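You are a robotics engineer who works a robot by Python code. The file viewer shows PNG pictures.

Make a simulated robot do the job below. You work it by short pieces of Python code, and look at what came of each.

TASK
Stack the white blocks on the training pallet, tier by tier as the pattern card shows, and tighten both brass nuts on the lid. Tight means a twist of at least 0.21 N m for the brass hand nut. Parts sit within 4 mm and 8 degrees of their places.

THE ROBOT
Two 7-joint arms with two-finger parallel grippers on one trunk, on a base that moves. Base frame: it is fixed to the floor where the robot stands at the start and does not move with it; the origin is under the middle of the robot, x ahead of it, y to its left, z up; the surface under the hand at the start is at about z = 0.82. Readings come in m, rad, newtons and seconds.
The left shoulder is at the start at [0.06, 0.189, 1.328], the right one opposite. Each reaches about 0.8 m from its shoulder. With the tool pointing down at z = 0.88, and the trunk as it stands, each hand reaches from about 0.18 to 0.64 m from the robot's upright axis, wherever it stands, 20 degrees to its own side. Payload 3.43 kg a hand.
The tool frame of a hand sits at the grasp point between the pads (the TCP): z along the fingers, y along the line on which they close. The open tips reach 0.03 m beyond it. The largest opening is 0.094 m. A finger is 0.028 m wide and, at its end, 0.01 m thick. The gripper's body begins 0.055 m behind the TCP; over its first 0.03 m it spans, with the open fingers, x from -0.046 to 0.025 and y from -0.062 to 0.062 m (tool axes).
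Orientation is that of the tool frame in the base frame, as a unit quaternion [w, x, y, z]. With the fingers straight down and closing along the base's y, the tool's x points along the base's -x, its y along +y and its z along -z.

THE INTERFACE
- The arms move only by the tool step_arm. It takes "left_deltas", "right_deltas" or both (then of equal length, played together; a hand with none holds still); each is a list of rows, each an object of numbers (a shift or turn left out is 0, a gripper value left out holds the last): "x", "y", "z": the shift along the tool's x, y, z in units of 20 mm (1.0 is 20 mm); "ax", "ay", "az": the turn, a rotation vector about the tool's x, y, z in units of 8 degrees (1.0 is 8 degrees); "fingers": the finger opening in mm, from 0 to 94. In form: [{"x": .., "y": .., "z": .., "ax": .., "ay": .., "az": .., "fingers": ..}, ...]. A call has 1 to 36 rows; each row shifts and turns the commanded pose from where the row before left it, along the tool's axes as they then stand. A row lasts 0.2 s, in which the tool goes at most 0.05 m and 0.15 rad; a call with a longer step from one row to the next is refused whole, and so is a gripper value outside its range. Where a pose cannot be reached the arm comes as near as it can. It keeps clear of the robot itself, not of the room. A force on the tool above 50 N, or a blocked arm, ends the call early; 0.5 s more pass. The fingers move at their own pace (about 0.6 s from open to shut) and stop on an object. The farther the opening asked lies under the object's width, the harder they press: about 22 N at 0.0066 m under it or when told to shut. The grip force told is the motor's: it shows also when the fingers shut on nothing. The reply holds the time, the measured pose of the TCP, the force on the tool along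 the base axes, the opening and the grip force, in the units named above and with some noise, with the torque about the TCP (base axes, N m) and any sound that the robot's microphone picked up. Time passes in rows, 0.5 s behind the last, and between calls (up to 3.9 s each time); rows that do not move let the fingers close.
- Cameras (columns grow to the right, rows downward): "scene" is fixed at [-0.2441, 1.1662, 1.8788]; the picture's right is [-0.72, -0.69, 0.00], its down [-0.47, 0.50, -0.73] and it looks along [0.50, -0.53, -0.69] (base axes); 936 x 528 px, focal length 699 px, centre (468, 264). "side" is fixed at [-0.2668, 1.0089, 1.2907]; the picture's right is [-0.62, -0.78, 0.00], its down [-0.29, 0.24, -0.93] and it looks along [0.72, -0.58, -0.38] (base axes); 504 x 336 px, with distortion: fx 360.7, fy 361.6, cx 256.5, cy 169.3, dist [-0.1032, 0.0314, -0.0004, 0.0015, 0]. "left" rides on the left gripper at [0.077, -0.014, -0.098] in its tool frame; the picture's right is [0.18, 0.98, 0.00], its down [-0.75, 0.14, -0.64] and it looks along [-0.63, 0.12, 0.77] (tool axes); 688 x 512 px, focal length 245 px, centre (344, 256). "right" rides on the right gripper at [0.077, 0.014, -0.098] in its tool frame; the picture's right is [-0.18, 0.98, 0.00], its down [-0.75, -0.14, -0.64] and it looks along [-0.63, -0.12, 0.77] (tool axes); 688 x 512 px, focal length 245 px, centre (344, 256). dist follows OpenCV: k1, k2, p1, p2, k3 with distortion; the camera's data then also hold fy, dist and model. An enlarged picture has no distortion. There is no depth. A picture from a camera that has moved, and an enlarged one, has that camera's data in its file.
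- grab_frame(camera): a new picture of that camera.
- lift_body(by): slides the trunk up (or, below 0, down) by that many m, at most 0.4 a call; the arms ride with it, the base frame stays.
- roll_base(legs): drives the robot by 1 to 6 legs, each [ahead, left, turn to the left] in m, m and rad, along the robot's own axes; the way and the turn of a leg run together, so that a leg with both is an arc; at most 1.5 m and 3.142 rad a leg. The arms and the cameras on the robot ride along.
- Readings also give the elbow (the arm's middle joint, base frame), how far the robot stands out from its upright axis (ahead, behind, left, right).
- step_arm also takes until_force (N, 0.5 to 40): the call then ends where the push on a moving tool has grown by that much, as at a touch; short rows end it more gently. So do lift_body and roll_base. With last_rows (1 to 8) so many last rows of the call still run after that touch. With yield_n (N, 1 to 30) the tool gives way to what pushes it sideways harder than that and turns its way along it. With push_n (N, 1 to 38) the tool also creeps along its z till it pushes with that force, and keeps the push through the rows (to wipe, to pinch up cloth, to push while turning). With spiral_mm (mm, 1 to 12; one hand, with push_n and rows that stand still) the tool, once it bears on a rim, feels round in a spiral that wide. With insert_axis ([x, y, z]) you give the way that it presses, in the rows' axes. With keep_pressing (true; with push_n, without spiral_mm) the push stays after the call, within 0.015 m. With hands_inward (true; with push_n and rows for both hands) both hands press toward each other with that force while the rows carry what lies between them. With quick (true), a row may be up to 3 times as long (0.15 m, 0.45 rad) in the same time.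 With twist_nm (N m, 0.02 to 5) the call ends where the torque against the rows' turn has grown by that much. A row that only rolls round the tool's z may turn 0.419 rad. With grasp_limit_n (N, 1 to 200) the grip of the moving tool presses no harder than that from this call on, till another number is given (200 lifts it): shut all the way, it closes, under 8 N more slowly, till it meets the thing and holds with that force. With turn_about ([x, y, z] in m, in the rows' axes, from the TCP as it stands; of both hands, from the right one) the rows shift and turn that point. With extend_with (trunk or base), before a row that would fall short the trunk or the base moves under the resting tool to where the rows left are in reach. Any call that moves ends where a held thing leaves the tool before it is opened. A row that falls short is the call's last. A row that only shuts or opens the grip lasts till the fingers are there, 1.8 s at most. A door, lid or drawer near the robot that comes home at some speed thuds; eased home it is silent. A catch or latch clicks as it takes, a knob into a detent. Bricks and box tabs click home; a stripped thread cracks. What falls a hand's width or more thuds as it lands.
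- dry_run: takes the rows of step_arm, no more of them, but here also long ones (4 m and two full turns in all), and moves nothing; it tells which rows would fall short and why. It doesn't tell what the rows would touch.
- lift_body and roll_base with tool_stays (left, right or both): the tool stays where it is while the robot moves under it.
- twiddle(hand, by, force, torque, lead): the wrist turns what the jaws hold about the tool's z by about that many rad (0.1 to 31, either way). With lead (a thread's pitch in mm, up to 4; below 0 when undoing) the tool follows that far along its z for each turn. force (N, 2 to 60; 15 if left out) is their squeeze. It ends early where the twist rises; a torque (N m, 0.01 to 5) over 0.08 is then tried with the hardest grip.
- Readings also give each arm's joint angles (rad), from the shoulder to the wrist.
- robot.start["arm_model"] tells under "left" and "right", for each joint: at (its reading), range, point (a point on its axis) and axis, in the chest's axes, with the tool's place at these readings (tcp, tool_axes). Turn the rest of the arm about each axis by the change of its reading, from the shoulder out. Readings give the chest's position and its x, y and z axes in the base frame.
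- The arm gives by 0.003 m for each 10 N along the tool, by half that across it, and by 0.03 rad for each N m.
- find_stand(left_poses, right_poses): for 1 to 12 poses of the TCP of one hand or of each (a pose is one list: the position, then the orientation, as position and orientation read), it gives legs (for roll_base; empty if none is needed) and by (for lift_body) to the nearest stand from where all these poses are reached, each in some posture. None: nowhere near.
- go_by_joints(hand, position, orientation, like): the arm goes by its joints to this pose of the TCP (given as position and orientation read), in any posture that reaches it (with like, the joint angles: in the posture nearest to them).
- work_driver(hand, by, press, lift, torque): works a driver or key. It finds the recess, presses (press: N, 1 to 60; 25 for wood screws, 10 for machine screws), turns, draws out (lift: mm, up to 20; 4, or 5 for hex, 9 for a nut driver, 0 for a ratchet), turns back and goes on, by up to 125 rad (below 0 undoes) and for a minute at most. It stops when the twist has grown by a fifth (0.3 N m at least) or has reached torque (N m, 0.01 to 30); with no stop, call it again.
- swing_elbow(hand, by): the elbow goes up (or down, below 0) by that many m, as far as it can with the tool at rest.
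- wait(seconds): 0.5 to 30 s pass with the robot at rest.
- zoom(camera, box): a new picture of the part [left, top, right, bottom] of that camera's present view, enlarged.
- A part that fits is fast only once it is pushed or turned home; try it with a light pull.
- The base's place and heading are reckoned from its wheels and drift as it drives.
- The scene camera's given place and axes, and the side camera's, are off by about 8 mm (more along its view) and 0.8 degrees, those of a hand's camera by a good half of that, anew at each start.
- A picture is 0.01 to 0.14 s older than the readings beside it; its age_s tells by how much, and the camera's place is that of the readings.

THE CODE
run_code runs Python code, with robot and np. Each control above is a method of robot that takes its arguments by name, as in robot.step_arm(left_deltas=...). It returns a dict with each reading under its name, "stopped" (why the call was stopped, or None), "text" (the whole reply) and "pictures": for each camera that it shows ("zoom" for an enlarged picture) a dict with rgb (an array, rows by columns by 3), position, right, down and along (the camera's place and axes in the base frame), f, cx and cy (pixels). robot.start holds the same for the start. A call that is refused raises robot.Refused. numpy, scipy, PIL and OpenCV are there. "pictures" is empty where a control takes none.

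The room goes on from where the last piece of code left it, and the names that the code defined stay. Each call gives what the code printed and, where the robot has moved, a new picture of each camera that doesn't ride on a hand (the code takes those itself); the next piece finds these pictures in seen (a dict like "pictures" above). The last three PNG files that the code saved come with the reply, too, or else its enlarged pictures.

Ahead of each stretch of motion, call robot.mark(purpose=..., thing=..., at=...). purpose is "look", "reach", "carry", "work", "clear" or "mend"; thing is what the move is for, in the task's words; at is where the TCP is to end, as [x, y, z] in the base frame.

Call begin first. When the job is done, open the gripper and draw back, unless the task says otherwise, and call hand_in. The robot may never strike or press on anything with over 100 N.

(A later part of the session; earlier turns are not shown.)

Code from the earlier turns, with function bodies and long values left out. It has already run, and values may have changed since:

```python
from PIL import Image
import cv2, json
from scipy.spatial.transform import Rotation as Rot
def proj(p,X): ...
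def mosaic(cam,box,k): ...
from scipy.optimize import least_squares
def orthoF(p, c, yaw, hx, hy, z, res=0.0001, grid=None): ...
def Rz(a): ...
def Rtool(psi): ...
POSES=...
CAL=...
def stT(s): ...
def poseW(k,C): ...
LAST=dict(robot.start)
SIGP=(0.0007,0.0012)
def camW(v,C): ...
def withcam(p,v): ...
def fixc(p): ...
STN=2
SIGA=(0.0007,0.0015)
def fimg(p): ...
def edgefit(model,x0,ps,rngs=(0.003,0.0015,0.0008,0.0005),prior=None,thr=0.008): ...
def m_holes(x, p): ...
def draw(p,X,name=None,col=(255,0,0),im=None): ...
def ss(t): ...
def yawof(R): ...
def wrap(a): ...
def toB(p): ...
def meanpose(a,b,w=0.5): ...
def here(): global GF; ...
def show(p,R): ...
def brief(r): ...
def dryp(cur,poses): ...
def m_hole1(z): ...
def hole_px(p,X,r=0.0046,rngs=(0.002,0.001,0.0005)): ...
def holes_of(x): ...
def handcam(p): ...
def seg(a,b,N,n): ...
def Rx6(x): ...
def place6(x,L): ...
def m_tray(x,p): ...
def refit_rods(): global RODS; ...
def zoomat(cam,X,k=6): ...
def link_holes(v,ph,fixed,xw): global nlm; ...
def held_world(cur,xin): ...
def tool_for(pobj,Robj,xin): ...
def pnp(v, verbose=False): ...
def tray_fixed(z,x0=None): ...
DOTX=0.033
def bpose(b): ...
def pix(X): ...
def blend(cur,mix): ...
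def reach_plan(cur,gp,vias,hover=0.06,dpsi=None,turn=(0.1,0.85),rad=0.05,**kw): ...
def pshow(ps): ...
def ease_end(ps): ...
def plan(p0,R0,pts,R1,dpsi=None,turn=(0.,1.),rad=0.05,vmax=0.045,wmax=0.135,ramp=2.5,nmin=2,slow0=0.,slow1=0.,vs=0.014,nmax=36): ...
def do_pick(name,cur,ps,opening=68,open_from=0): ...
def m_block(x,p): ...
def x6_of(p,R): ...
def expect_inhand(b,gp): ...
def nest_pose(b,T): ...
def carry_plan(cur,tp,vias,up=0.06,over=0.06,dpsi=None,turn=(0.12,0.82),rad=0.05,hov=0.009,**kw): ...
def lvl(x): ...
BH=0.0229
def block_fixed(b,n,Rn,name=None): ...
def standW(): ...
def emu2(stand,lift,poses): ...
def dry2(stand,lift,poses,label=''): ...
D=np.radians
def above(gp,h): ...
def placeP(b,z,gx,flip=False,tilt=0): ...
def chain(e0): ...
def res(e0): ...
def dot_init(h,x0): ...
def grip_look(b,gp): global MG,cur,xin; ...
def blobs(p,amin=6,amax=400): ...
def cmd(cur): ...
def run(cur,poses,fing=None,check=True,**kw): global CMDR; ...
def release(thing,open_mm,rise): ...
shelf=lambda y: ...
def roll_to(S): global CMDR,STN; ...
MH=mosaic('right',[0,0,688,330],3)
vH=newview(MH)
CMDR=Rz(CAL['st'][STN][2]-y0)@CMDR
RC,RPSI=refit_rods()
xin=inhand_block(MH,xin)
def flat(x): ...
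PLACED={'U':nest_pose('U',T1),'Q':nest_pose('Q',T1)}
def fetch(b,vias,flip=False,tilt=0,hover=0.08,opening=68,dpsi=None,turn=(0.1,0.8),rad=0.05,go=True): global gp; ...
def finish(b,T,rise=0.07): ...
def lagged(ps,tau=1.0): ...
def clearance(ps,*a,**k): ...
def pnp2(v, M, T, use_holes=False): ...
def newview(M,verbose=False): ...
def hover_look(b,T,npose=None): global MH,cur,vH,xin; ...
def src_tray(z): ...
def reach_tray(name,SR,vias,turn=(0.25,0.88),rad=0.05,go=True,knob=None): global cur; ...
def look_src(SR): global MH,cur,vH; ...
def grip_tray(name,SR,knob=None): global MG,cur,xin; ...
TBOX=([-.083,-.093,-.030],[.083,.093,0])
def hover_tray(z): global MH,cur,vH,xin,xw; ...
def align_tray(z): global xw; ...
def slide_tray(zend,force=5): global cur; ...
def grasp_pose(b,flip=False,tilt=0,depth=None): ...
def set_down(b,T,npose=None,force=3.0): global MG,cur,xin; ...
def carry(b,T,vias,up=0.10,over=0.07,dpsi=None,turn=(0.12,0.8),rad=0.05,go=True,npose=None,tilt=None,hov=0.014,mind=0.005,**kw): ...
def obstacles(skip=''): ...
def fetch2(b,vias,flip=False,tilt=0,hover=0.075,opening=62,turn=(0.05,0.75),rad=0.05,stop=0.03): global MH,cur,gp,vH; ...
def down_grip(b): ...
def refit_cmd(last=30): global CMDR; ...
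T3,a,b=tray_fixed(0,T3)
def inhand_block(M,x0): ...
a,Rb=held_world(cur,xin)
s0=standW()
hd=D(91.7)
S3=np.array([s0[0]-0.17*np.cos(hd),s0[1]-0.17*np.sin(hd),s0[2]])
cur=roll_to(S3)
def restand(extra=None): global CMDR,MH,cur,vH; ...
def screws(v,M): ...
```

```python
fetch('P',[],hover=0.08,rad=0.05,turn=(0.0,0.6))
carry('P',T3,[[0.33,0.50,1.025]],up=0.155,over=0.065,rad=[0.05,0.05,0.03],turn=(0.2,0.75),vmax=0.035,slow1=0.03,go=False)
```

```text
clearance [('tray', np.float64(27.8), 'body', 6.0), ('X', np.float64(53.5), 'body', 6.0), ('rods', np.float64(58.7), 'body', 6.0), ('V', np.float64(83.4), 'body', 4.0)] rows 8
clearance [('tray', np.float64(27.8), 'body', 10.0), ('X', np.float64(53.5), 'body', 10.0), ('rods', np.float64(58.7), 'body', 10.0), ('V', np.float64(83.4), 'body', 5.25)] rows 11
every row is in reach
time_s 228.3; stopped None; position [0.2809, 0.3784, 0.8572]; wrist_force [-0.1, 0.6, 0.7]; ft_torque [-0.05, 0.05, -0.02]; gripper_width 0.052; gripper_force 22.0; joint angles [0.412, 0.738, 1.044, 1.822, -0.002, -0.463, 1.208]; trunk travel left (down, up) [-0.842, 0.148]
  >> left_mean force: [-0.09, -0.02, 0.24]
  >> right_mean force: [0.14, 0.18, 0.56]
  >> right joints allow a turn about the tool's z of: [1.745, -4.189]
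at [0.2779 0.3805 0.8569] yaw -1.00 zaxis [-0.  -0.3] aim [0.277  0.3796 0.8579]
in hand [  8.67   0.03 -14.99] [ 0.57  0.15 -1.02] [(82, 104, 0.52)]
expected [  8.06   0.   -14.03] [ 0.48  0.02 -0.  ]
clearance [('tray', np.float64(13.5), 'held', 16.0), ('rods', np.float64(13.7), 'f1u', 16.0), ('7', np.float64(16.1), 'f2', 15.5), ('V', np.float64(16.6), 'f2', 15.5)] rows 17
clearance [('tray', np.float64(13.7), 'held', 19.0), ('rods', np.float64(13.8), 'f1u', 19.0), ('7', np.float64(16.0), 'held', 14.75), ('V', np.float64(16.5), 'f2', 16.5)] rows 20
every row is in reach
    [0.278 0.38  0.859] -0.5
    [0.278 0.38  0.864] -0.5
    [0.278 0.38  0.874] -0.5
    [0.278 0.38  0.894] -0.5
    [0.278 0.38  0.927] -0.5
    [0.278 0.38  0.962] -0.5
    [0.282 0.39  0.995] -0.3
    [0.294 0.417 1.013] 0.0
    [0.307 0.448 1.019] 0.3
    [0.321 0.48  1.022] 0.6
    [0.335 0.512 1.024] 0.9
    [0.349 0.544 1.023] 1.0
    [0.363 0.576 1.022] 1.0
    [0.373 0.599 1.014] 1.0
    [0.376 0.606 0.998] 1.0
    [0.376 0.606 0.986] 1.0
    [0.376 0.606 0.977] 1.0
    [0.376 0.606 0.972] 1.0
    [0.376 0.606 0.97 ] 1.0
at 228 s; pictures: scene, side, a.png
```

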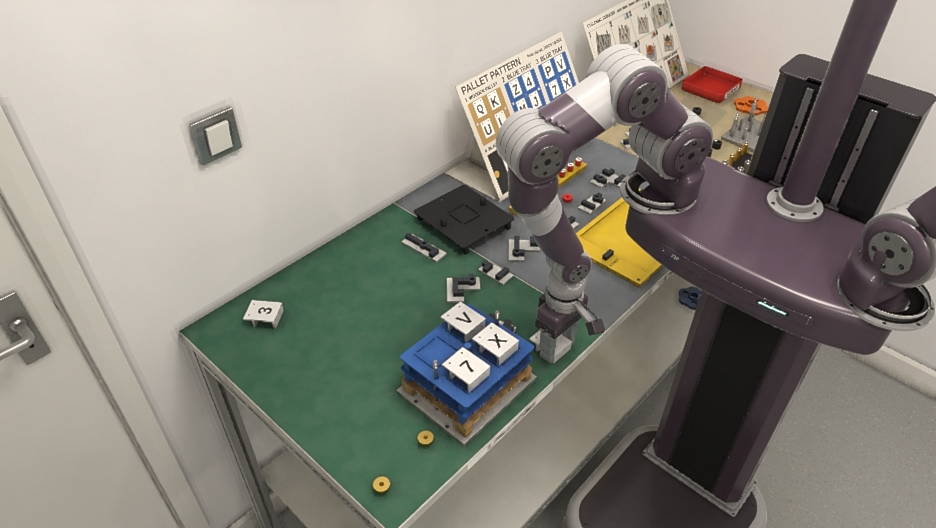

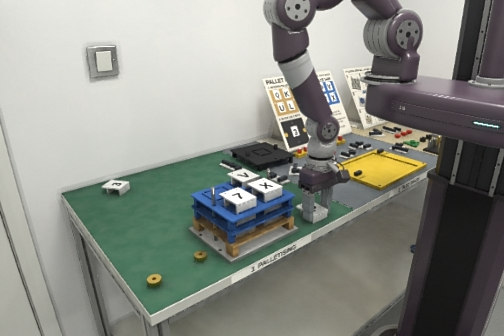

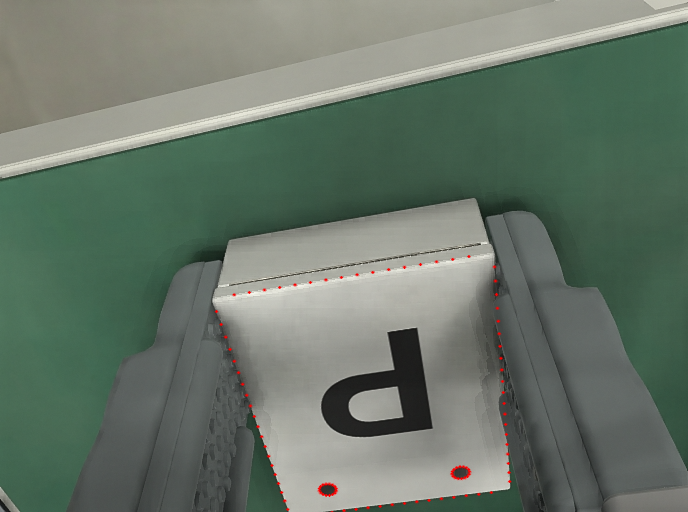

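```python
carry('P',T3,[[0.33,0.50,1.025]],up=0.155,over=0.065,rad=[0.05,0.05,0.03],turn=(0.2,0.75),vmax=0.035,slow1=0.03)
hover_look('P',T3)
a,Rb=held_world(cur,xin);x=block_fixed('P',a,Rb)
T3b,_,_=tray_fixed(0,T3)
```

```text
clearance [('tray', np.float64(13.5), 'held', 16.0), ('rods', np.float64(13.7), 'f1u', 16.0), ('7', np.float64(16.1), 'f2', 15.5), ('V', np.float64(16.6), 'f2', 15.5)] rows 17
clearance [('tray', np.float64(13.7), 'held', 19.0), ('rods', np.float64(13.8), 'f1u', 19.0), ('7', np.float64(16.0), 'held', 14.75), ('V', np.float64(16.5), 'f2', 16.5)] rows 20
every row is in reach
time_s 233.2; stopped None; position [0.3805, 0.6031, 0.9694]; wrist_force [0.0, 0.5, 0.1]; ft_torque [-0.01, -0.02, -0.01]; gripper_width 0.052; gripper_force 21.9; joint angles [0.428, 0.771, 0.417, 1.552, -0.01, 0.4, 1.173]; trunk travel left (down, up) [-0.842, 0.148]
  >> right joints allow a turn about the tool's z of: [1.745, -4.014]
pnp2 dots 0 edges 41 dp [-0.63  0.18  0.19 -0.15  0.63  0.56]
in hand [  8.84  -0.09 -15.98] [0.31 0.12 1.29] [(86, 104, 0.58)]
block - nest (mm) [ 0.96 -0.04 12.94] yaw [-0.96  0.13  0.94] tool [0.3765 0.6063 0.9696] yaw 0.31 zaxis [6.2 0.4]
P fixed cams: off nest (mm) [-0.88  0.12  0.41] deg [-0.02 -0.16  1.23] [(41, 104, 0.38), (60, 104, 0.39)]
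tray [0.3453 0.565  0.9177] [ 1.7013 -0.0118  0.0673] [(91, 160, 0.26), (99, 160, 0.39)]
at 233 s; pictures: scene, side, a.png
```

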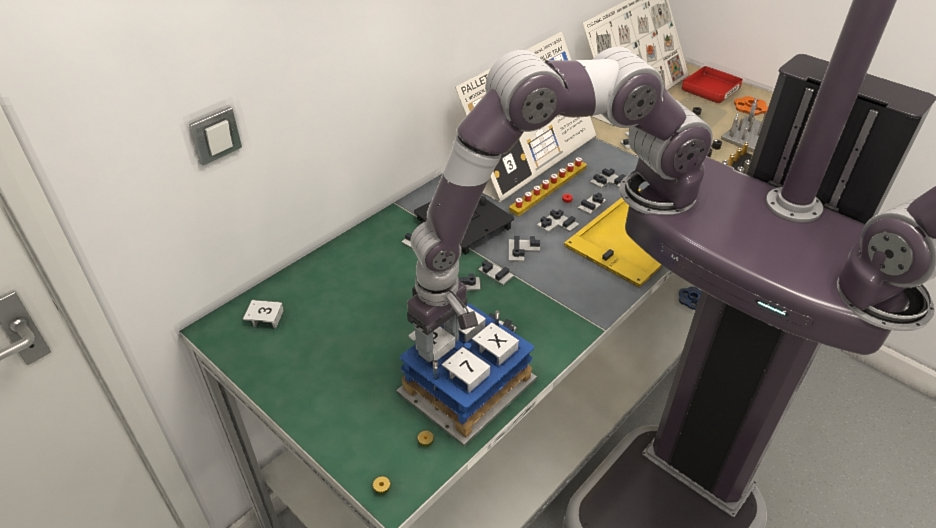

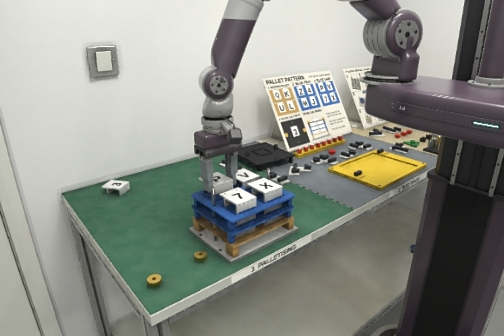

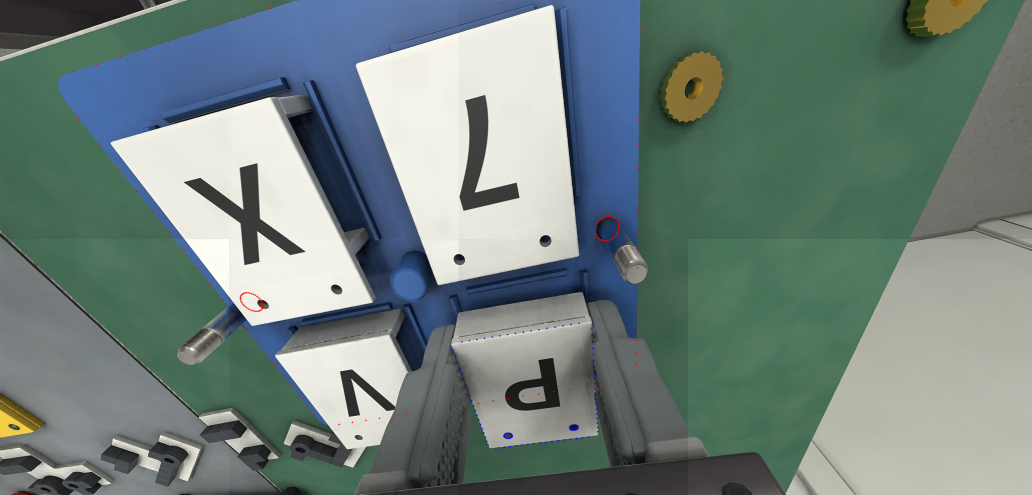

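```python
cur=(cur[0]+np.array([-0.0003,0,0.0]),cur[1])
ok=set_down('P',T3)
if ok:
    release('white block P',62,0.055);PLACED['P']=nest_pose('P',T3);block_fixed('P',*PLACED['P'],'b.png')
    x0=np.array([0.694,0.2225,0.849,D(-4.4),0.08,0.0046]);XX=m_tray(np.r_[x0[:3],x0[3]+np.pi/2,0,0],None)[0]
    za,zb=fixc(zoomat('scene',XX)),fixc(zoomat('side',XX))
    LID,info=edgefit(m_holes,x0,[za,zb],rngs=(0.003,0.002,0.001,0.0005),prior=[.01,.01,.001,.05,.0002,.0002],thr=0.004);print(LID,np.degrees(LID[3]),info)
    gam=lambda im: (255*(im/255.)**0.5).astype(np.uint8)
    Image.fromarray(np.hstack([gam(draw(za,m_holes(LID,None)[0]))[100:430],gam(draw(zb,m_holes(LID,None)[0]))[:330]])).save('c.png')
    Image.fromarray(gam(orthoF(zb,LID[:3],LID[3],0.105,0.095,LID[2],res=0.00025,grid=0.01))).save('a.png')
```

```text
time_s 235.8; stopped stopped in row 10 (right hand): the force on the tool changed by as much as was asked; the commanded pose now lies on the row's line, as far along as the tool got; position [0.382, 0.6022, 0.9562]; wrist_force [0.0, 0.4, -0.4]; ft_torque [0.03, -0.01, 0.02]; gripper_width 0.052; gripper_force 22.0; joint angles [0.431, 0.803, 0.424, 1.531, -0.003, 0.382, 1.145]; trunk travel left (down, up) [-0.842, 0.148]
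  >> right joints allow a turn about the tool's z of: [1.745, -4.014]
  >> stopped in row 10 (right hand): the force on the tool changed by as much as was asked; the commanded pose now lies on the row's line, as far along as the tool got
pnp2 dots 0 edges 34 dp [-0.11 -0.44  0.45 -0.26  1.82 -0.02]
in hand [  8.84  -0.09 -15.94] [0.32 0.16 1.47] [(92, 104, 0.47)]
SET feet off (mm) [[1.19, -1.0, 2.41], [1.17, -0.8, 1.3]] yaw [0.24 0.06 1.39]
at 236 s; pictures: scene, side, 787_zoom.png, 788_zoom.png, 789_zoom.png
```

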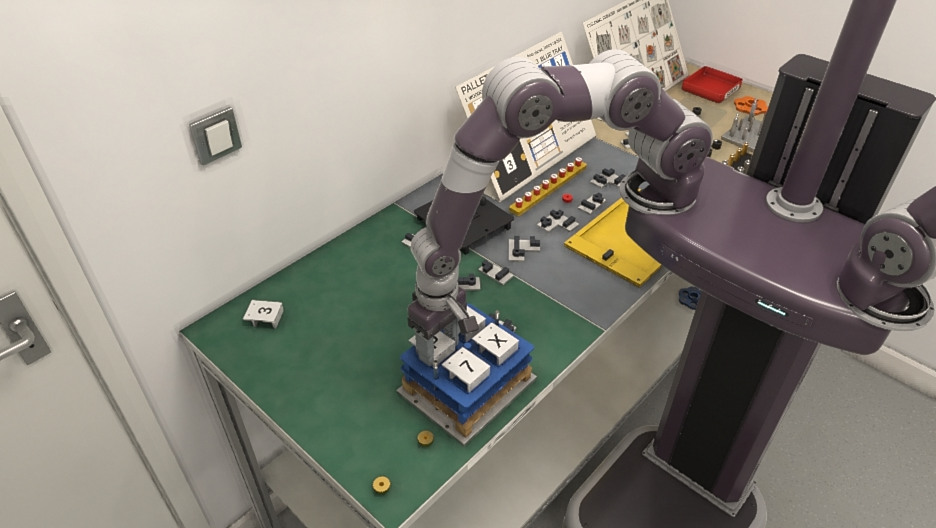

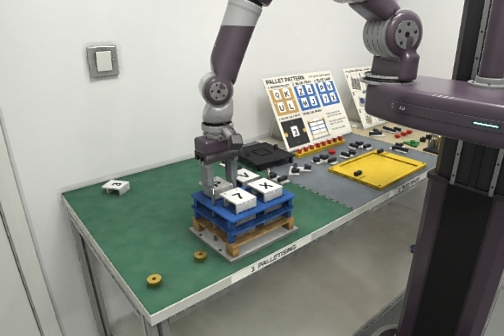

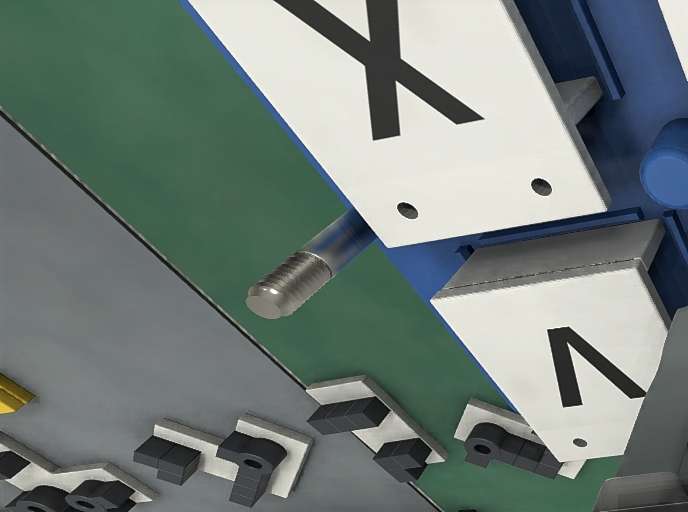

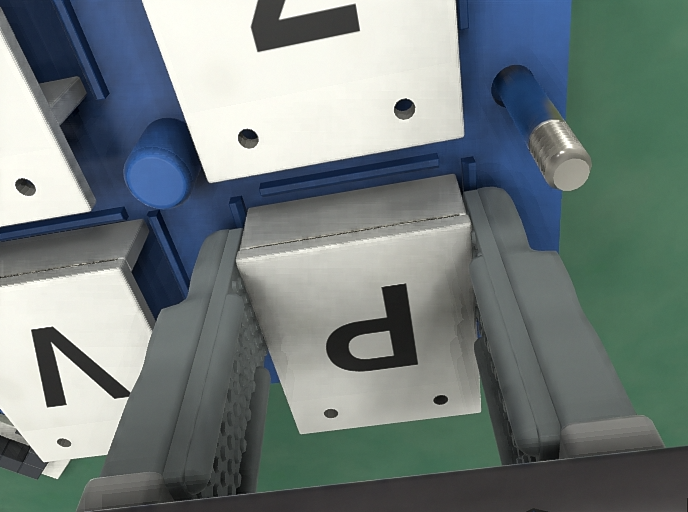

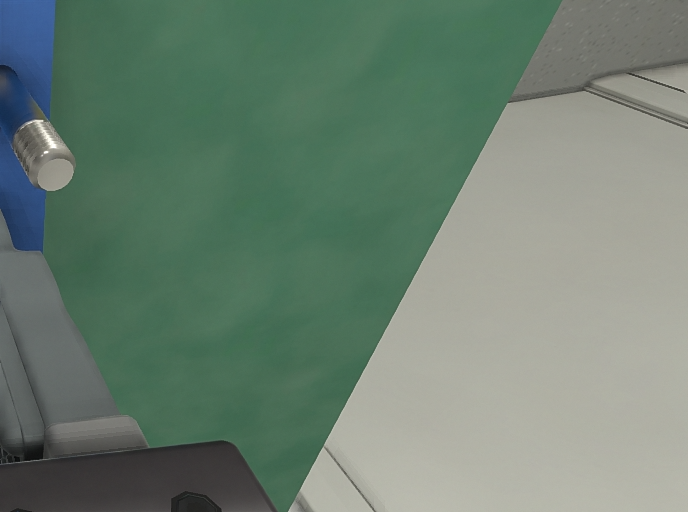

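```python
n,Rn=nest_pose('P',T3);c2=here();print(show(*c2),show(*cur))
a,Rb=held_world(c2,xin);print('by readings',[(Rn.T@(a+Rb@[sx*0.023,0,-BH]-n)*1000+[-sx*23,0,BH*1000]).round(2) for sx in (-1,1)])
x=block_fixed('P',a,Rb,'b.png')
print('by fixed cams',[(Rn.T@(x[:3]+Rx6(x)@[sx*0.023,0,-BH]-n)*1000+[-sx*23,0,BH*1000]).round(2) for sx in (-1,1)])
```

```text
[0.3775 0.6051 0.9571] yaw 1.49 zaxis [ 2.7 -0.3] [0.3774 0.6053 0.9585] yaw 1.50 zaxis [ 1.5 -1. ]
by readings [array([ 1.33, -1.18,  1.  ]), array([ 1.32, -0.99, -0.05])]
P fixed cams: off nest (mm) [-1.17  0.73  0.43] deg [-0.09 -0.13  1.4 ] [(48, 104, 0.39), (61, 104, 0.29)]
by fixed cams [array([ 0.14, -0.51,  1.5 ]), array([ 0.13, -0.39,  0.37])]
at 236 s; pictures: b.png
```

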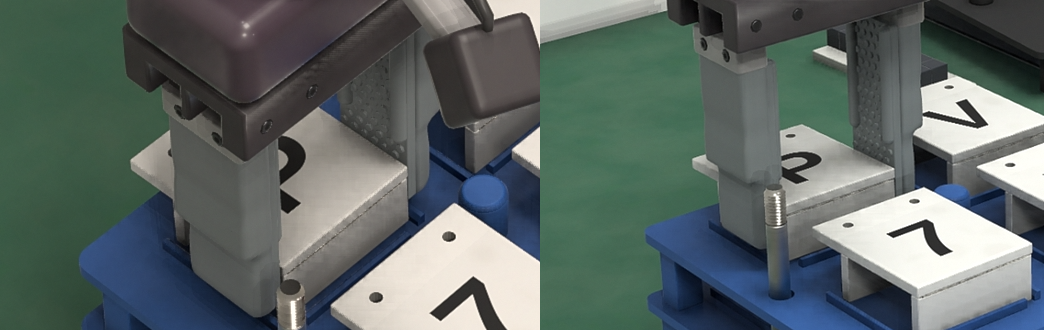

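```python
release('white block P',62,0.055);PLACED['P']=nest_pose('P',T3);block_fixed('P',*PLACED['P'],'b.png')
x0=np.array([0.694,0.2225,0.849,D(-4.4),0.08,0.0046]);XX=m_tray(np.r_[x0[:3],x0[3]+np.pi/2,0,0],None)[0]
za,zb=fixc(zoomat('scene',XX)),fixc(zoomat('side',XX))
LID,info=edgefit(m_holes,x0,[za,zb],rngs=(0.003,0.002,0.001,0.0005),prior=[.01,.01,.001,.05,.0002,.0002],thr=0.004);print(LID,np.degrees(LID[3]),info)
gam=lambda im: (255*(im/255.)**0.5).astype(np.uint8)
Image.fromarray(np.hstack([gam(draw(za,m_holes(LID,None)[0]))[100:430],gam(draw(zb,m_holes(LID,None)[0]))[:330]])).save('c.png')
Image.fromarray(gam(orthoF(zb,LID[:3],LID[3],0.105,0.095,LID[2],res=0.00025,grid=0.01))).save('a.png')
```

```text
time_s 237.3; stopped None; position [0.3808, 0.602, 1.0125]; wrist_force [0.2, 0.3, -0.1]; ft_torque [-0.02, 0.01, -0.02]; gripper_width 0.0623; gripper_force 0.0; joint angles [0.431, 0.665, 0.393, 1.606, -0.005, 0.476, 1.147]; trunk travel left (down, up) [-0.842, 0.148]
  >> right joints allow a turn about the tool's z of: [1.745, -4.014]
P fixed cams: off nest (mm) [-0.19 -0.38  0.23] deg [ 0.24 -0.18 -0.23] [(67, 104, 0.31), (93, 104, 0.34)]
[ 0.6934  0.222   0.849  -0.0708  0.08    0.0045] -4.053910534472096 [(40, 80, 0.08), (77, 80, 0.14)]
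at 237 s; pictures: scene, side, b.png, c.png, a.png
```

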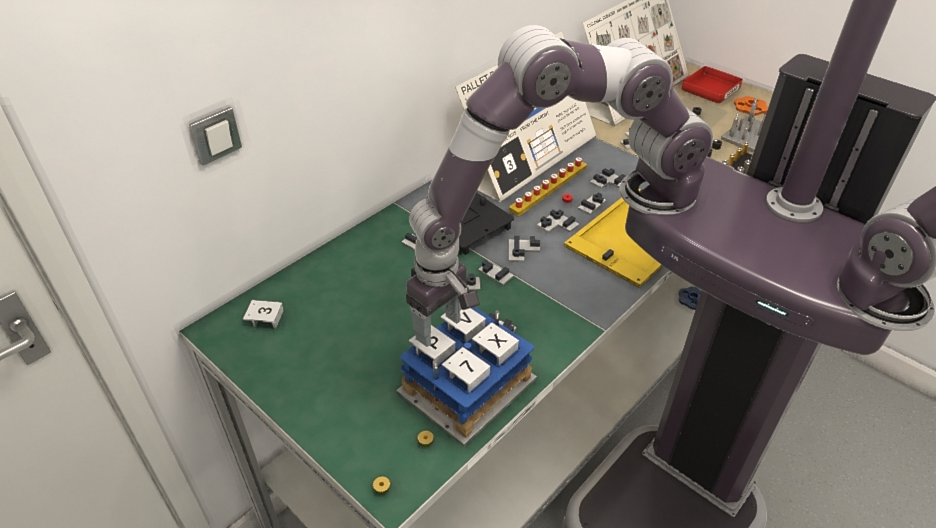

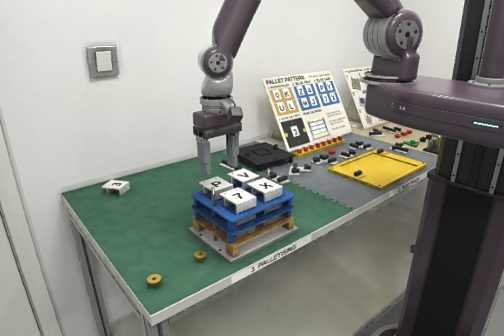

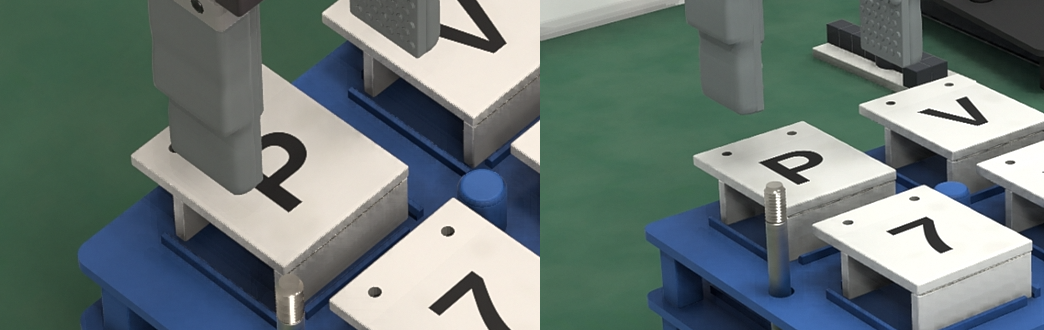

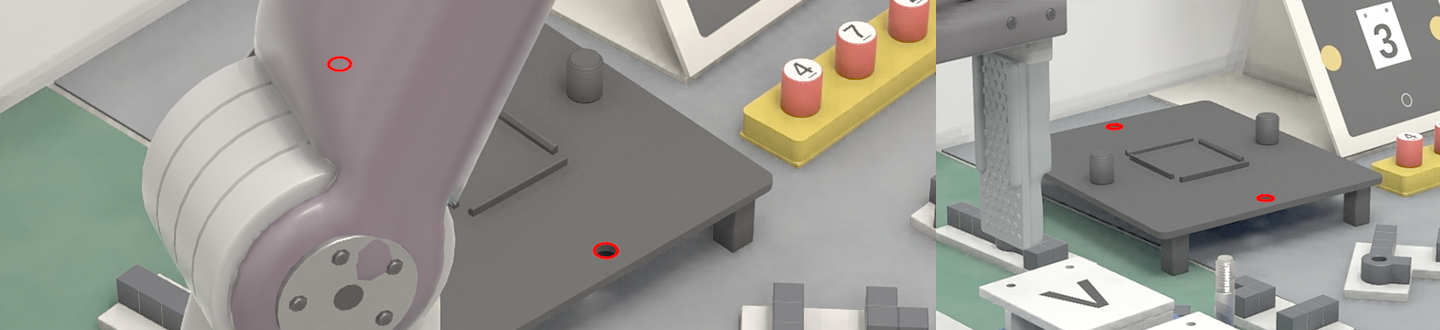

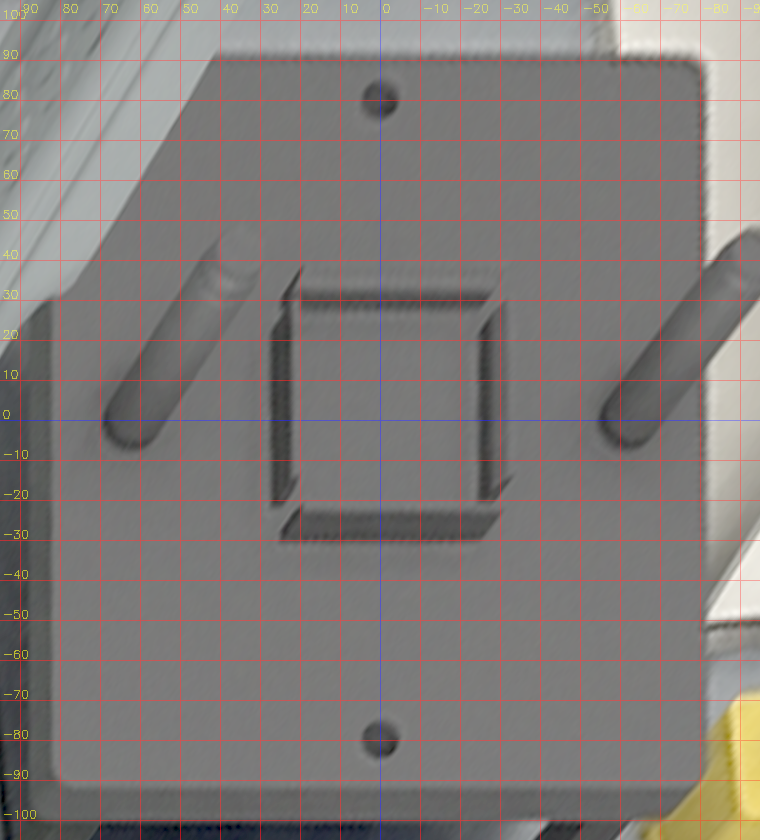

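```python
SRCTOP=0.849
knob=LID[:3]+Rz(LID[3])@[0,0.062,0];tgt=knob+[0,0,0.066];c=cmd(here())
ps=plan(c[0],c[1],[[0.47,0.52,1.015],tgt+[0,0,0.05],tgt],Rtool(LID[3]),rad=[0.08,0.04],turn=(0.1,0.85),ramp=2.5)
d=clearance(ps,0.062);t=dryp(c,ps);print(t);assert d>0.01 and 'every row' in t
robot.mark(purpose='reach',thing='black lid',at=toB(knob+[0,0,0.032]))
run(c,ps,fing=[34]*len(ps))
MH=mosaic('right',[0,0,560,340],3);vH=newview(MH,True);cur=pnp(vH,True);p=withcam(MH,vH)
xl,info=edgefit(m_tray,np.r_[LID[:3],LID[3]+np.pi/2,0,0],[p],rngs=(0.003,0.002,0.001,0.0005),prior=[.01,.01,.002,.05,.001,.001],thr=0.004);print(xl,np.degrees(xl[3]-np.pi/2),info,show(*cur))
xk,info=edgefit(m_hole1(xl[2]+0.0175),np.r_[(xl[:3]+Rz(xl[3])@[0.062,0,0])[:2],0.0063],[p],rngs=(0.001,0.0005),thr=0.003);print('knob top',xk,info,Rz(-xl[3])@(np.r_[xk[:2],0]-xl[:3]))
Image.fromarray(cv2.resize(gam(draw(p,np.vstack([m_tray(xl,None)[0],m_hole1(xl[2]+0.0175)(xk,None)[0]]))),None,fx=0.7,fy=0.7,interpolation=cv2.INTER_AREA)).save('a.png')
```

```text
clearance [('src', np.float64(26.7), 'f2', 13.0), ('rods', np.float64(30.2), 'f1', 0.0), ('P', np.float64(42.0), 'f1', 2.5), ('V', np.float64(42.1), 'f2', 2.5)] rows 14
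clearance [('src', np.float64(27.2), 'f2', 16.0), ('rods', np.float64(30.2), 'f1', 0.0), ('V', np.float64(41.5), 'f2', 3.25), ('P', np.float64(41.5), 'f1', 3.25)] rows 17
every row is in reach
time_s 241.2; stopped None; position [0.6968, 0.2775, 0.9139]; wrist_force [0.0, 0.3, 0.2]; ft_torque [-0.03, 0.0, 0.0]; gripper_width 0.034; gripper_force 0.0; joint angles [1.485, 1.122, 0.302, 1.145, 0.002, 0.576, 0.188]; trunk travel left (down, up) [-0.842, 0.148]
  >> right joints allow a turn about the tool's z of: [2.793, -3.142]
{}
pnp n 0 dp [-0.12 -1.03  0.48 -1.01 -0.41  0.24] max res None
[0.6926 0.2205 0.8486 1.4976 0.     0.0002] -4.196164490645803 [(112, 160, 0.46)] [0.6943 0.2826 0.9134] yaw -4.39 zaxis [-2.7 -0.3]
knob top [0.6974 0.2822 0.006 ] [(32, 40, 0.57)] [ 0.062  -0.0003 -0.8486]
at 241 s; pictures: scene, side, a.png
```

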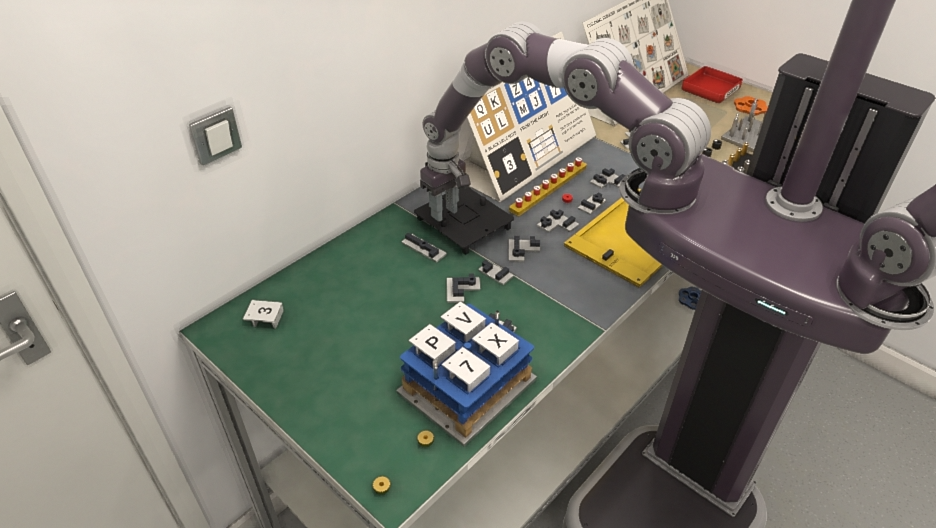

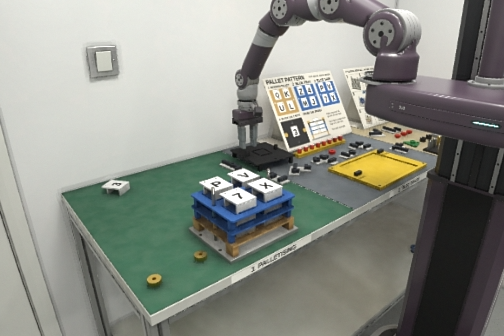

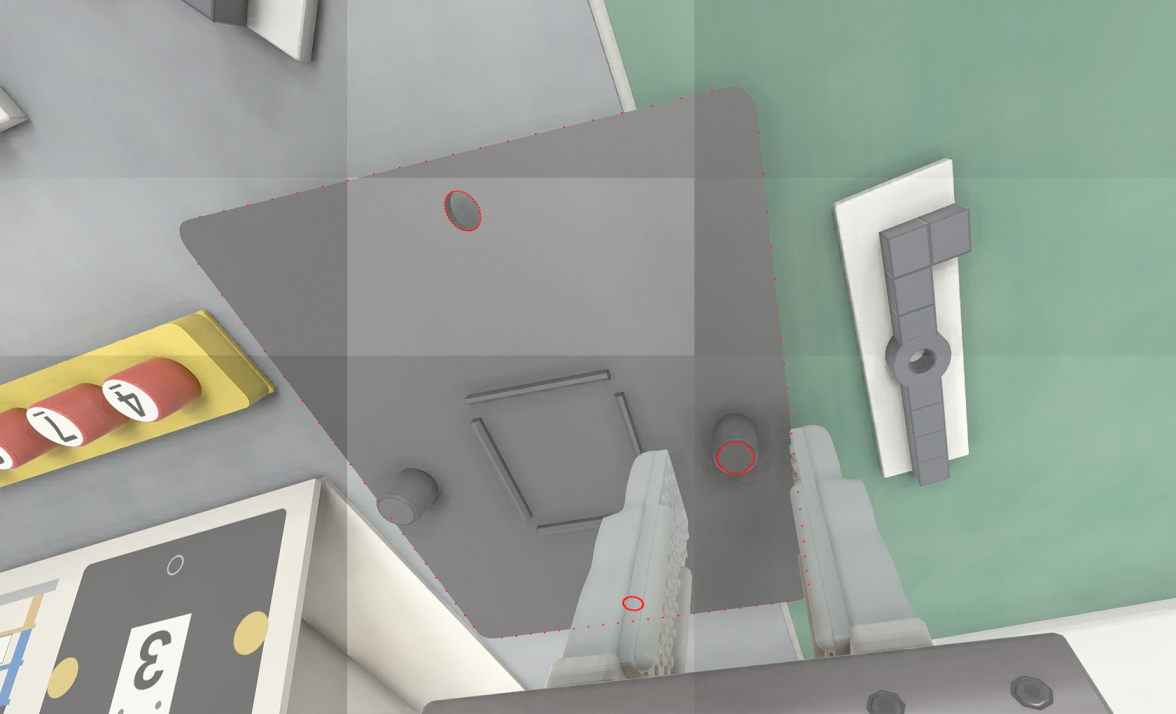

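```python
tgt=np.array([xk[0],xk[1],xl[2]+0.032]);c=cmd(cur);dy=wrap(xl[3]-np.pi/2-yawof(cur[1]))
ps=plan(c[0],c[1],[tgt+[0,0,0.018],tgt],Rtool(yawof(c[1])+dy),rad=0.008,vmax=0.012,turn=(0,0.6))
n=len(ps);run(c,ps+[ps[-1]]*2,fing=[None]*(n+1)+[0])
MG=mosaic('right',[0,0,560,340],2.5);cur=here()
xin,info=edgefit(m_tray,[0,-0.062,-0.032,-np.pi/2,0,0],[handcam(MG)],rngs=(0.003,0.002,0.001,0.0005),thr=0.004);print('in hand',xin[:3]*1000,np.degrees(xin[3:]),info)
assert 0.012<LAST['right_gripper_width']<0.016
robot.mark(purpose='carry',thing='black lid',at=toB([RC[0]-0.062,RC[1],0.98]))
c=cmd(cur);ps=plan(c[0],c[1],[c[0]+[0,0,0.04]],c[1],vmax=0.012,ramp=2.5);run(c,ps)
MG=mosaic('right',[0,0,560,340],2.5);cur=here()
xin,info=edgefit(m_tray,xin,[handcam(MG)],rngs=(0.006,0.004,0.002,0.001,0.0005),thr=0.004);print('in hand',xin[:3]*1000,np.degrees(xin[3:]),info)
Image.fromarray(cv2.resize(gam(draw(handcam(MG),m_tray(xin,None)[0])),None,fx=0.7,fy=0.7,interpolation=cv2.INTER_AREA)).save('a.png')
xh_=x6_of(*held_world(cur,xin));print(xh_[:3],np.degrees(xh_[3:]));xw,a,b=tray_fixed(0,xh_);Image.fromarray(gam(draw(fixc(b),m_tray(xw,None)[0]))).save('b.png')
```

```text
time_s 243.6; stopped None; position [0.7008, 0.2771, 0.8815]; wrist_force [-0.5, -0.8, -0.2]; ft_torque [0.08, -0.03, -0.04]; gripper_width 0.0144; gripper_force 22.3; joint angles [1.487, 1.232, 0.286, 1.056, 0.002, 0.571, 0.185]; trunk travel left (down, up) [-0.842, 0.148]
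  >> left_mean force: [0.0, -0.02, 0.16]
  >> right_mean force: [-0.13, -0.06, 0.28]
  >> right joints allow a turn about the tool's z of: [2.793, -3.142]
in hand [ -0.1088 -62.066  -31.9356] [-89.8978   0.2238  -0.3103] [(112, 160, 0.62)]
time_s 245.1; stopped None; position [0.7008, 0.2763, 0.922]; wrist_force [0.6, 1.1, -0.8]; ft_torque [0.07, -0.01, 0.02]; gripper_width 0.0144; gripper_force 21.8; joint angles [1.487, 1.108, 0.297, 1.141, 0.005, 0.597, 0.182]; trunk travel left (down, up) [-0.842, 0.148]
  >> right joints allow a turn about the tool's z of: [2.793, -3.142]
in hand [ -0.1764 -62.08   -31.024 ] [-89.8946   0.1351  -1.3486] [(89, 160, 0.63)]
[0.6932 0.2192 0.891 ] [-94.1556   0.0875  -1.1505]
tray [0.6932 0.219  0.8912] [-94.2839  -0.1688  -1.3118] [(43, 160, 0.49), (51, 160, 0.64)]
at 245 s; pictures: scene, side, a.png, b.png
```

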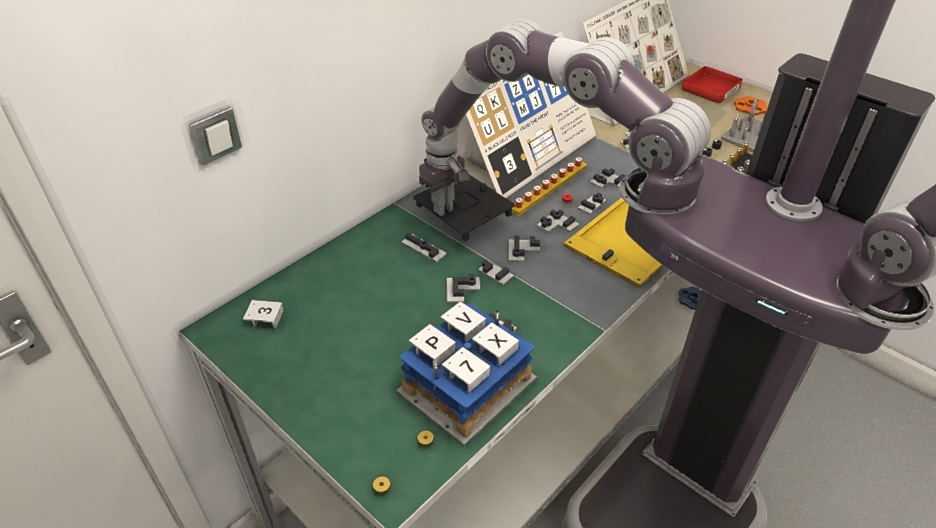

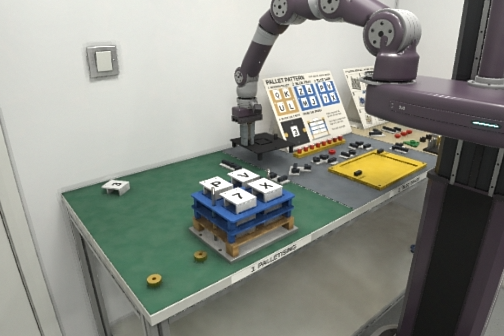

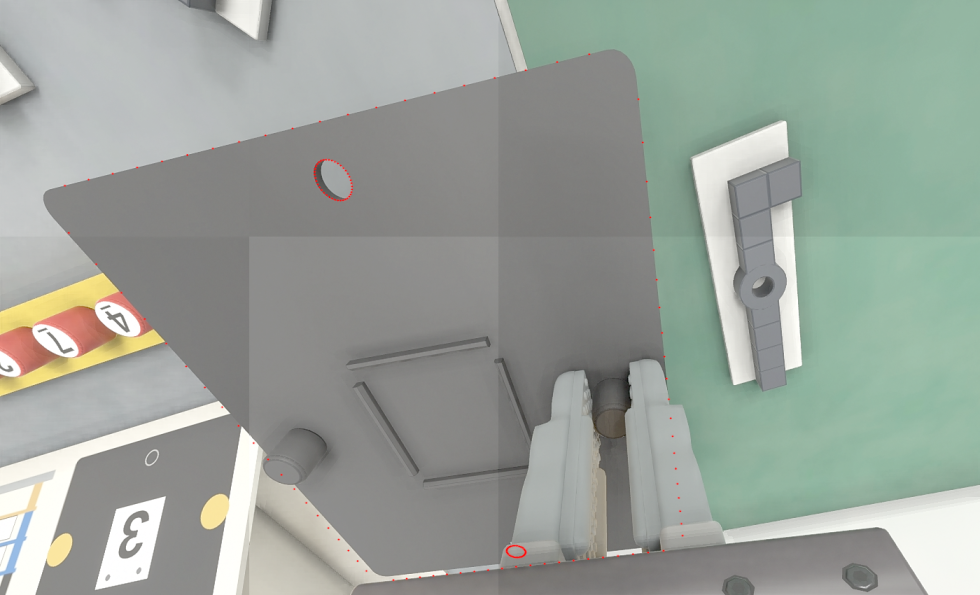

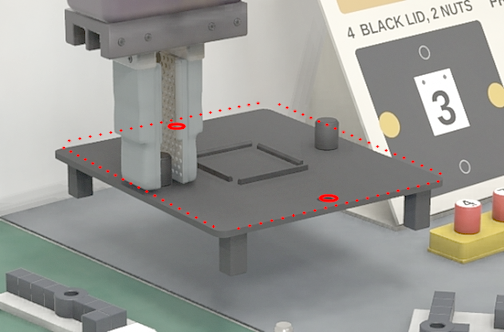

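```python
def fit_lid(M,x0,droops=(0,0.015,0.03,0.05),pitches=(0,),yaws=(0,)):
    h=handcam(M);fimg(h);best=None;kn=np.array([-0.062,0,0.008])
    for dr in droops:
      for pi_ in pitches:
        for ya in yaws:
            xs=np.array(x0,float);k0=xs[:3]+Rx6(xs)@kn;xs[4]+=dr;xs[5]+=pi_;xs[3]+=ya;xs[:3]=k0-Rx6(xs)@kn
            x,info=edgefit(m_tray,xs,[h],rngs=(0.002,0.0012,0.0008,0.0005),thr=0.004)
            if best is None or info[0][0]-10*info[0][2]>best[1][0][0]-10*best[1][0][2]: best=(x,info)
    x,info=best;print('lid in hand',(x[:3]*1000).round(2),np.degrees(x[3:]).round(2),info,'knob at',((x[:3]+Rx6(x)@[-0.062,0,0])*1000).round(2));return x
def tray_fixed(z,x0=None,thr=0.008,rngs=(0.002,0.001,0.0006)):
    x0_=np.r_[RC,z,RPSI,0,0] if x0 is None else x0;XX=m_tray(x0_,None)[0];a=zoomat('scene',XX);b=zoomat('side',XX)
    xw,info=edgefit(m_tray,x0_,[fixc(a),fixc(b)],rngs=rngs,thr=thr);print('tray',xw[:3],np.degrees(xw[3:]),info);return xw,a,b
xin=fit_lid(MG,[0,-0.062,-0.032,-np.pi/2,0,0])
Image.fromarray(cv2.resize(gam(draw(handcam(MG),m_tray(xin,None)[0])),None,fx=0.7,fy=0.7,interpolation=cv2.INTER_AREA)).save('a.png')
xh_=x6_of(*held_world(cur,xin));print(xh_[:3],np.degrees(xh_[3:]));xw,a,b=tray_fixed(0,xh_,thr=0.004);Image.fromarray(np.hstack([gam(draw(fixc(a),m_tray(xw,None)[0]))[100:430],gam(draw(fixc(b),m_tray(xw,None)[0]))[:330]])).save('b.png')
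```

```text
lid in hand [ -0.13 -62.06 -32.17] [-89.9    0.1   -0.22] [(112, 160, 0.55)] knob at [ -0.24  -0.06 -32.06]
[0.6932 0.2192 0.8898] [-94.1577   0.1334  -0.0225]
tray [0.6928 0.2208 0.8895] [-95.2324  -0.4547   0.1488] [(79, 160, 0.62), (92, 160, 0.43)]
at 245 s; pictures: a.png, b.png
```

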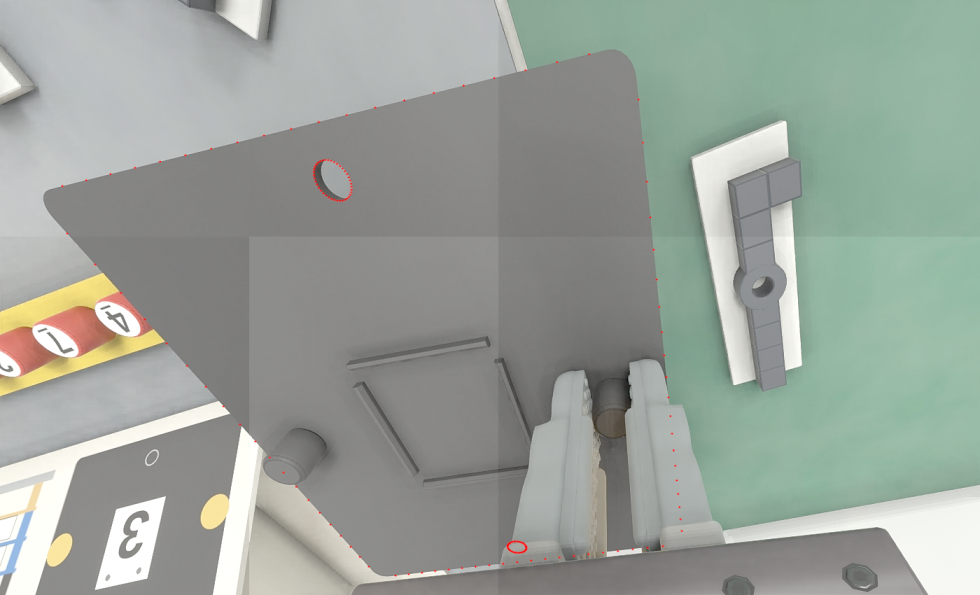

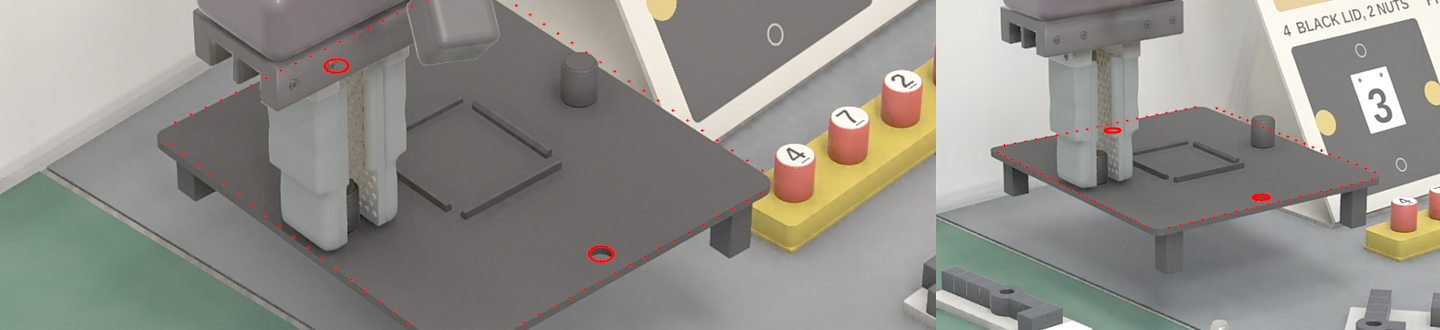

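```python
x,info=edgefit(m_tray,np.r_[LID[:3],LID[3]+np.pi/2,0,0,0.081,0.0915],[za,zb],rngs=(0.002,0.0012,0.0006),prior=[.01,.01,.0005,.05,.0005,.0005,.01,.01],thr=0.004);print(x,np.degrees(x[3]),info)
p=withcam(MH,vH)
x2,info=edgefit(m_tray,np.r_[xl[:6],0.081,0.0915],[p],rngs=(0.002,0.0012,0.0006,0.0004),prior=[.01,.01,.0003,.05,.0005,.0005,.01,.01],thr=0.004);print(x2,np.degrees(x2[3]),info)
Image.fromarray(np.hstack([gam(orthoF(p,x2[:3]+Rz(x2[3])@[s*0.07,0.07,0],x2[3],0.03,0.03,x2[2],res=0.0001,grid=0.005)) for s in (1,-1)])).save('a.png')
```

```text
[0.6934 0.222  0.8489 1.5006 0.     0.0002 0.0819 0.092 ] 85.97535889998336 [(76, 160, 0.24), (148, 160, 0.22)]
[ 0.6925  0.2206  0.8488  1.4976 -0.      0.0003  0.0819  0.0919] 85.80350944747254 [(117, 160, 0.45)]
at 245 s; pictures: a.png
```

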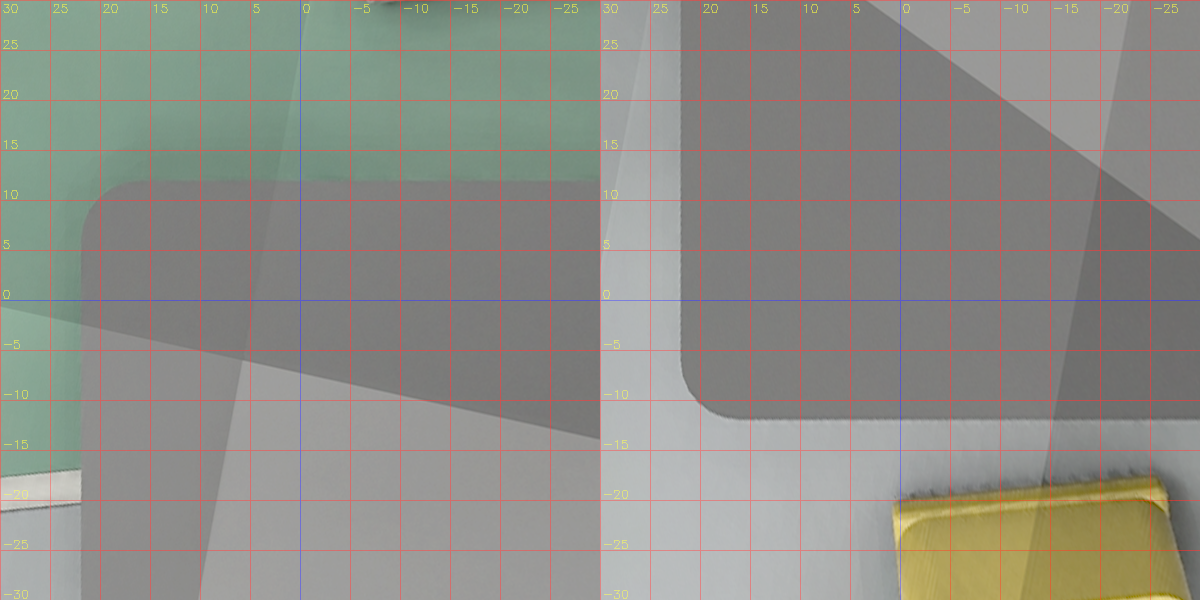

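```python
SRCTOP=None
c=cmd(cur);tp=tool_for([RC[0],RC[1],0.975],Rz(RPSI),flat(xin));print(show(*tp))
ps=plan(c[0],c[1],[c[0]+[-0.01,0.01,0.07],[0.47,0.47,1.045],tp[0]+[0,0,0.038],tp[0]],tp[1],rad=[0.05,0.12,0.025],turn=(0.12,0.85),vmax=0.032,wmax=0.10,ramp=4)
d=clearance(ps[:-5],0.014,held=(xin,)+TBOX);t=dryp(c,ps);print(t);pshow(ps[-7:])
assert d>0.012 and 'every row' in t
run(c,ps)
def hover_lid():
    global cur,xin,MH,vH,xw
    MH=mosaic('right',[0,0,688,340],3);vH=newview(MH);screws(vH,MH);cur=pnp(vH,True)
    xin=fit_lid(MH,xin,droops=(0,0.01),pitches=(0,),yaws=(0,0.015,-0.015,0.03,-0.03))
    xh_=x6_of(*held_world(cur,xin));print('hand cam',xh_[:3],np.degrees(xh_[3:]),show(*cur))
    xw,a,b=tray_fixed(0,xh_,thr=0.004,rngs=(0.0015,0.001,0.0006));print('rods',RC,np.degrees(RPSI))
    Image.fromarray(np.hstack([gam(cv2.resize(draw(fixc(a),m_tray(xw,None)[0]),(588,332))),gam(draw(fixc(b),m_tray(xw,None)[0])[:332])])).resize((1638,498)).save('b.png')
    Image.fromarray(cv2.resize(gam(draw(handcam(MH),m_tray(xin,None)[0])),None,fx=0.55,fy=0.55,interpolation=cv2.INTER_AREA)).save('a.png')
hover_lid()
```

```text
[0.2828 0.5643 1.0072] yaw 91.50 zaxis [0. 0.]
clearance [('rods', np.float64(21.5), 'held', 22.0), ('V', np.float64(39.4), 'held', 17.0), ('P', np.float64(41.2), 'held', 18.25), ('X', np.float64(42.1), 'held', 22.0)] rows 23
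clearance [('rods', np.float64(21.4), 'held', 21.5), ('V', np.float64(39.3), 'held', 17.75), ('P', np.float64(40.9), 'held', 19.0), ('X', np.float64(42.0), 'held', 21.5)] rows 26
every row is in reach
    [0.361 0.525 1.045] 90.1
    [0.332 0.539 1.045] 91.5
    [0.305 0.553 1.045] 91.5
    [0.287 0.562 1.037] 91.5
    [0.283 0.564 1.021] 91.5
    [0.283 0.564 1.011] 91.5
    [0.283 0.564 1.007] 91.5
time_s 251.6; stopped None; position [0.2898, 0.567, 1.0078]; wrist_force [0.2, -0.7, -1.0]; ft_torque [0.05, 0.07, 0.03]; gripper_width 0.0144; gripper_force 22.1; joint angles [0.229, 0.496, 0.545, 1.789, 0.009, 0.311, -0.229]; trunk travel left (down, up) [-0.842, 0.148]
  >> right joints allow a turn about the tool's z of: [3.142, -2.793]
pnp n 2 dp [-0.13  0.04  0.42 -0.9   0.54  1.2 ] max res 0.8
lid in hand [ -0.22 -61.92 -35.94] [-89.84   0.73  -2.78] [(61, 160, 0.46)] knob at [ -0.41   0.08 -35.15]
hand cam [0.3466 0.5709 0.9709] [1.2941 2.949  0.906 ] [0.2847 0.5698 1.0069] yaw 91.14 zaxis [-2.   3.2]
tray [0.3461 0.5703 0.9701] [1.2999 2.8527 1.1777] [(22, 160, 0.66), (15, 160, 0.63)]
rods [0.3448 0.5658] 1.6026689450094525
at 252 s; pictures: scene, side, b.png, a.png
```

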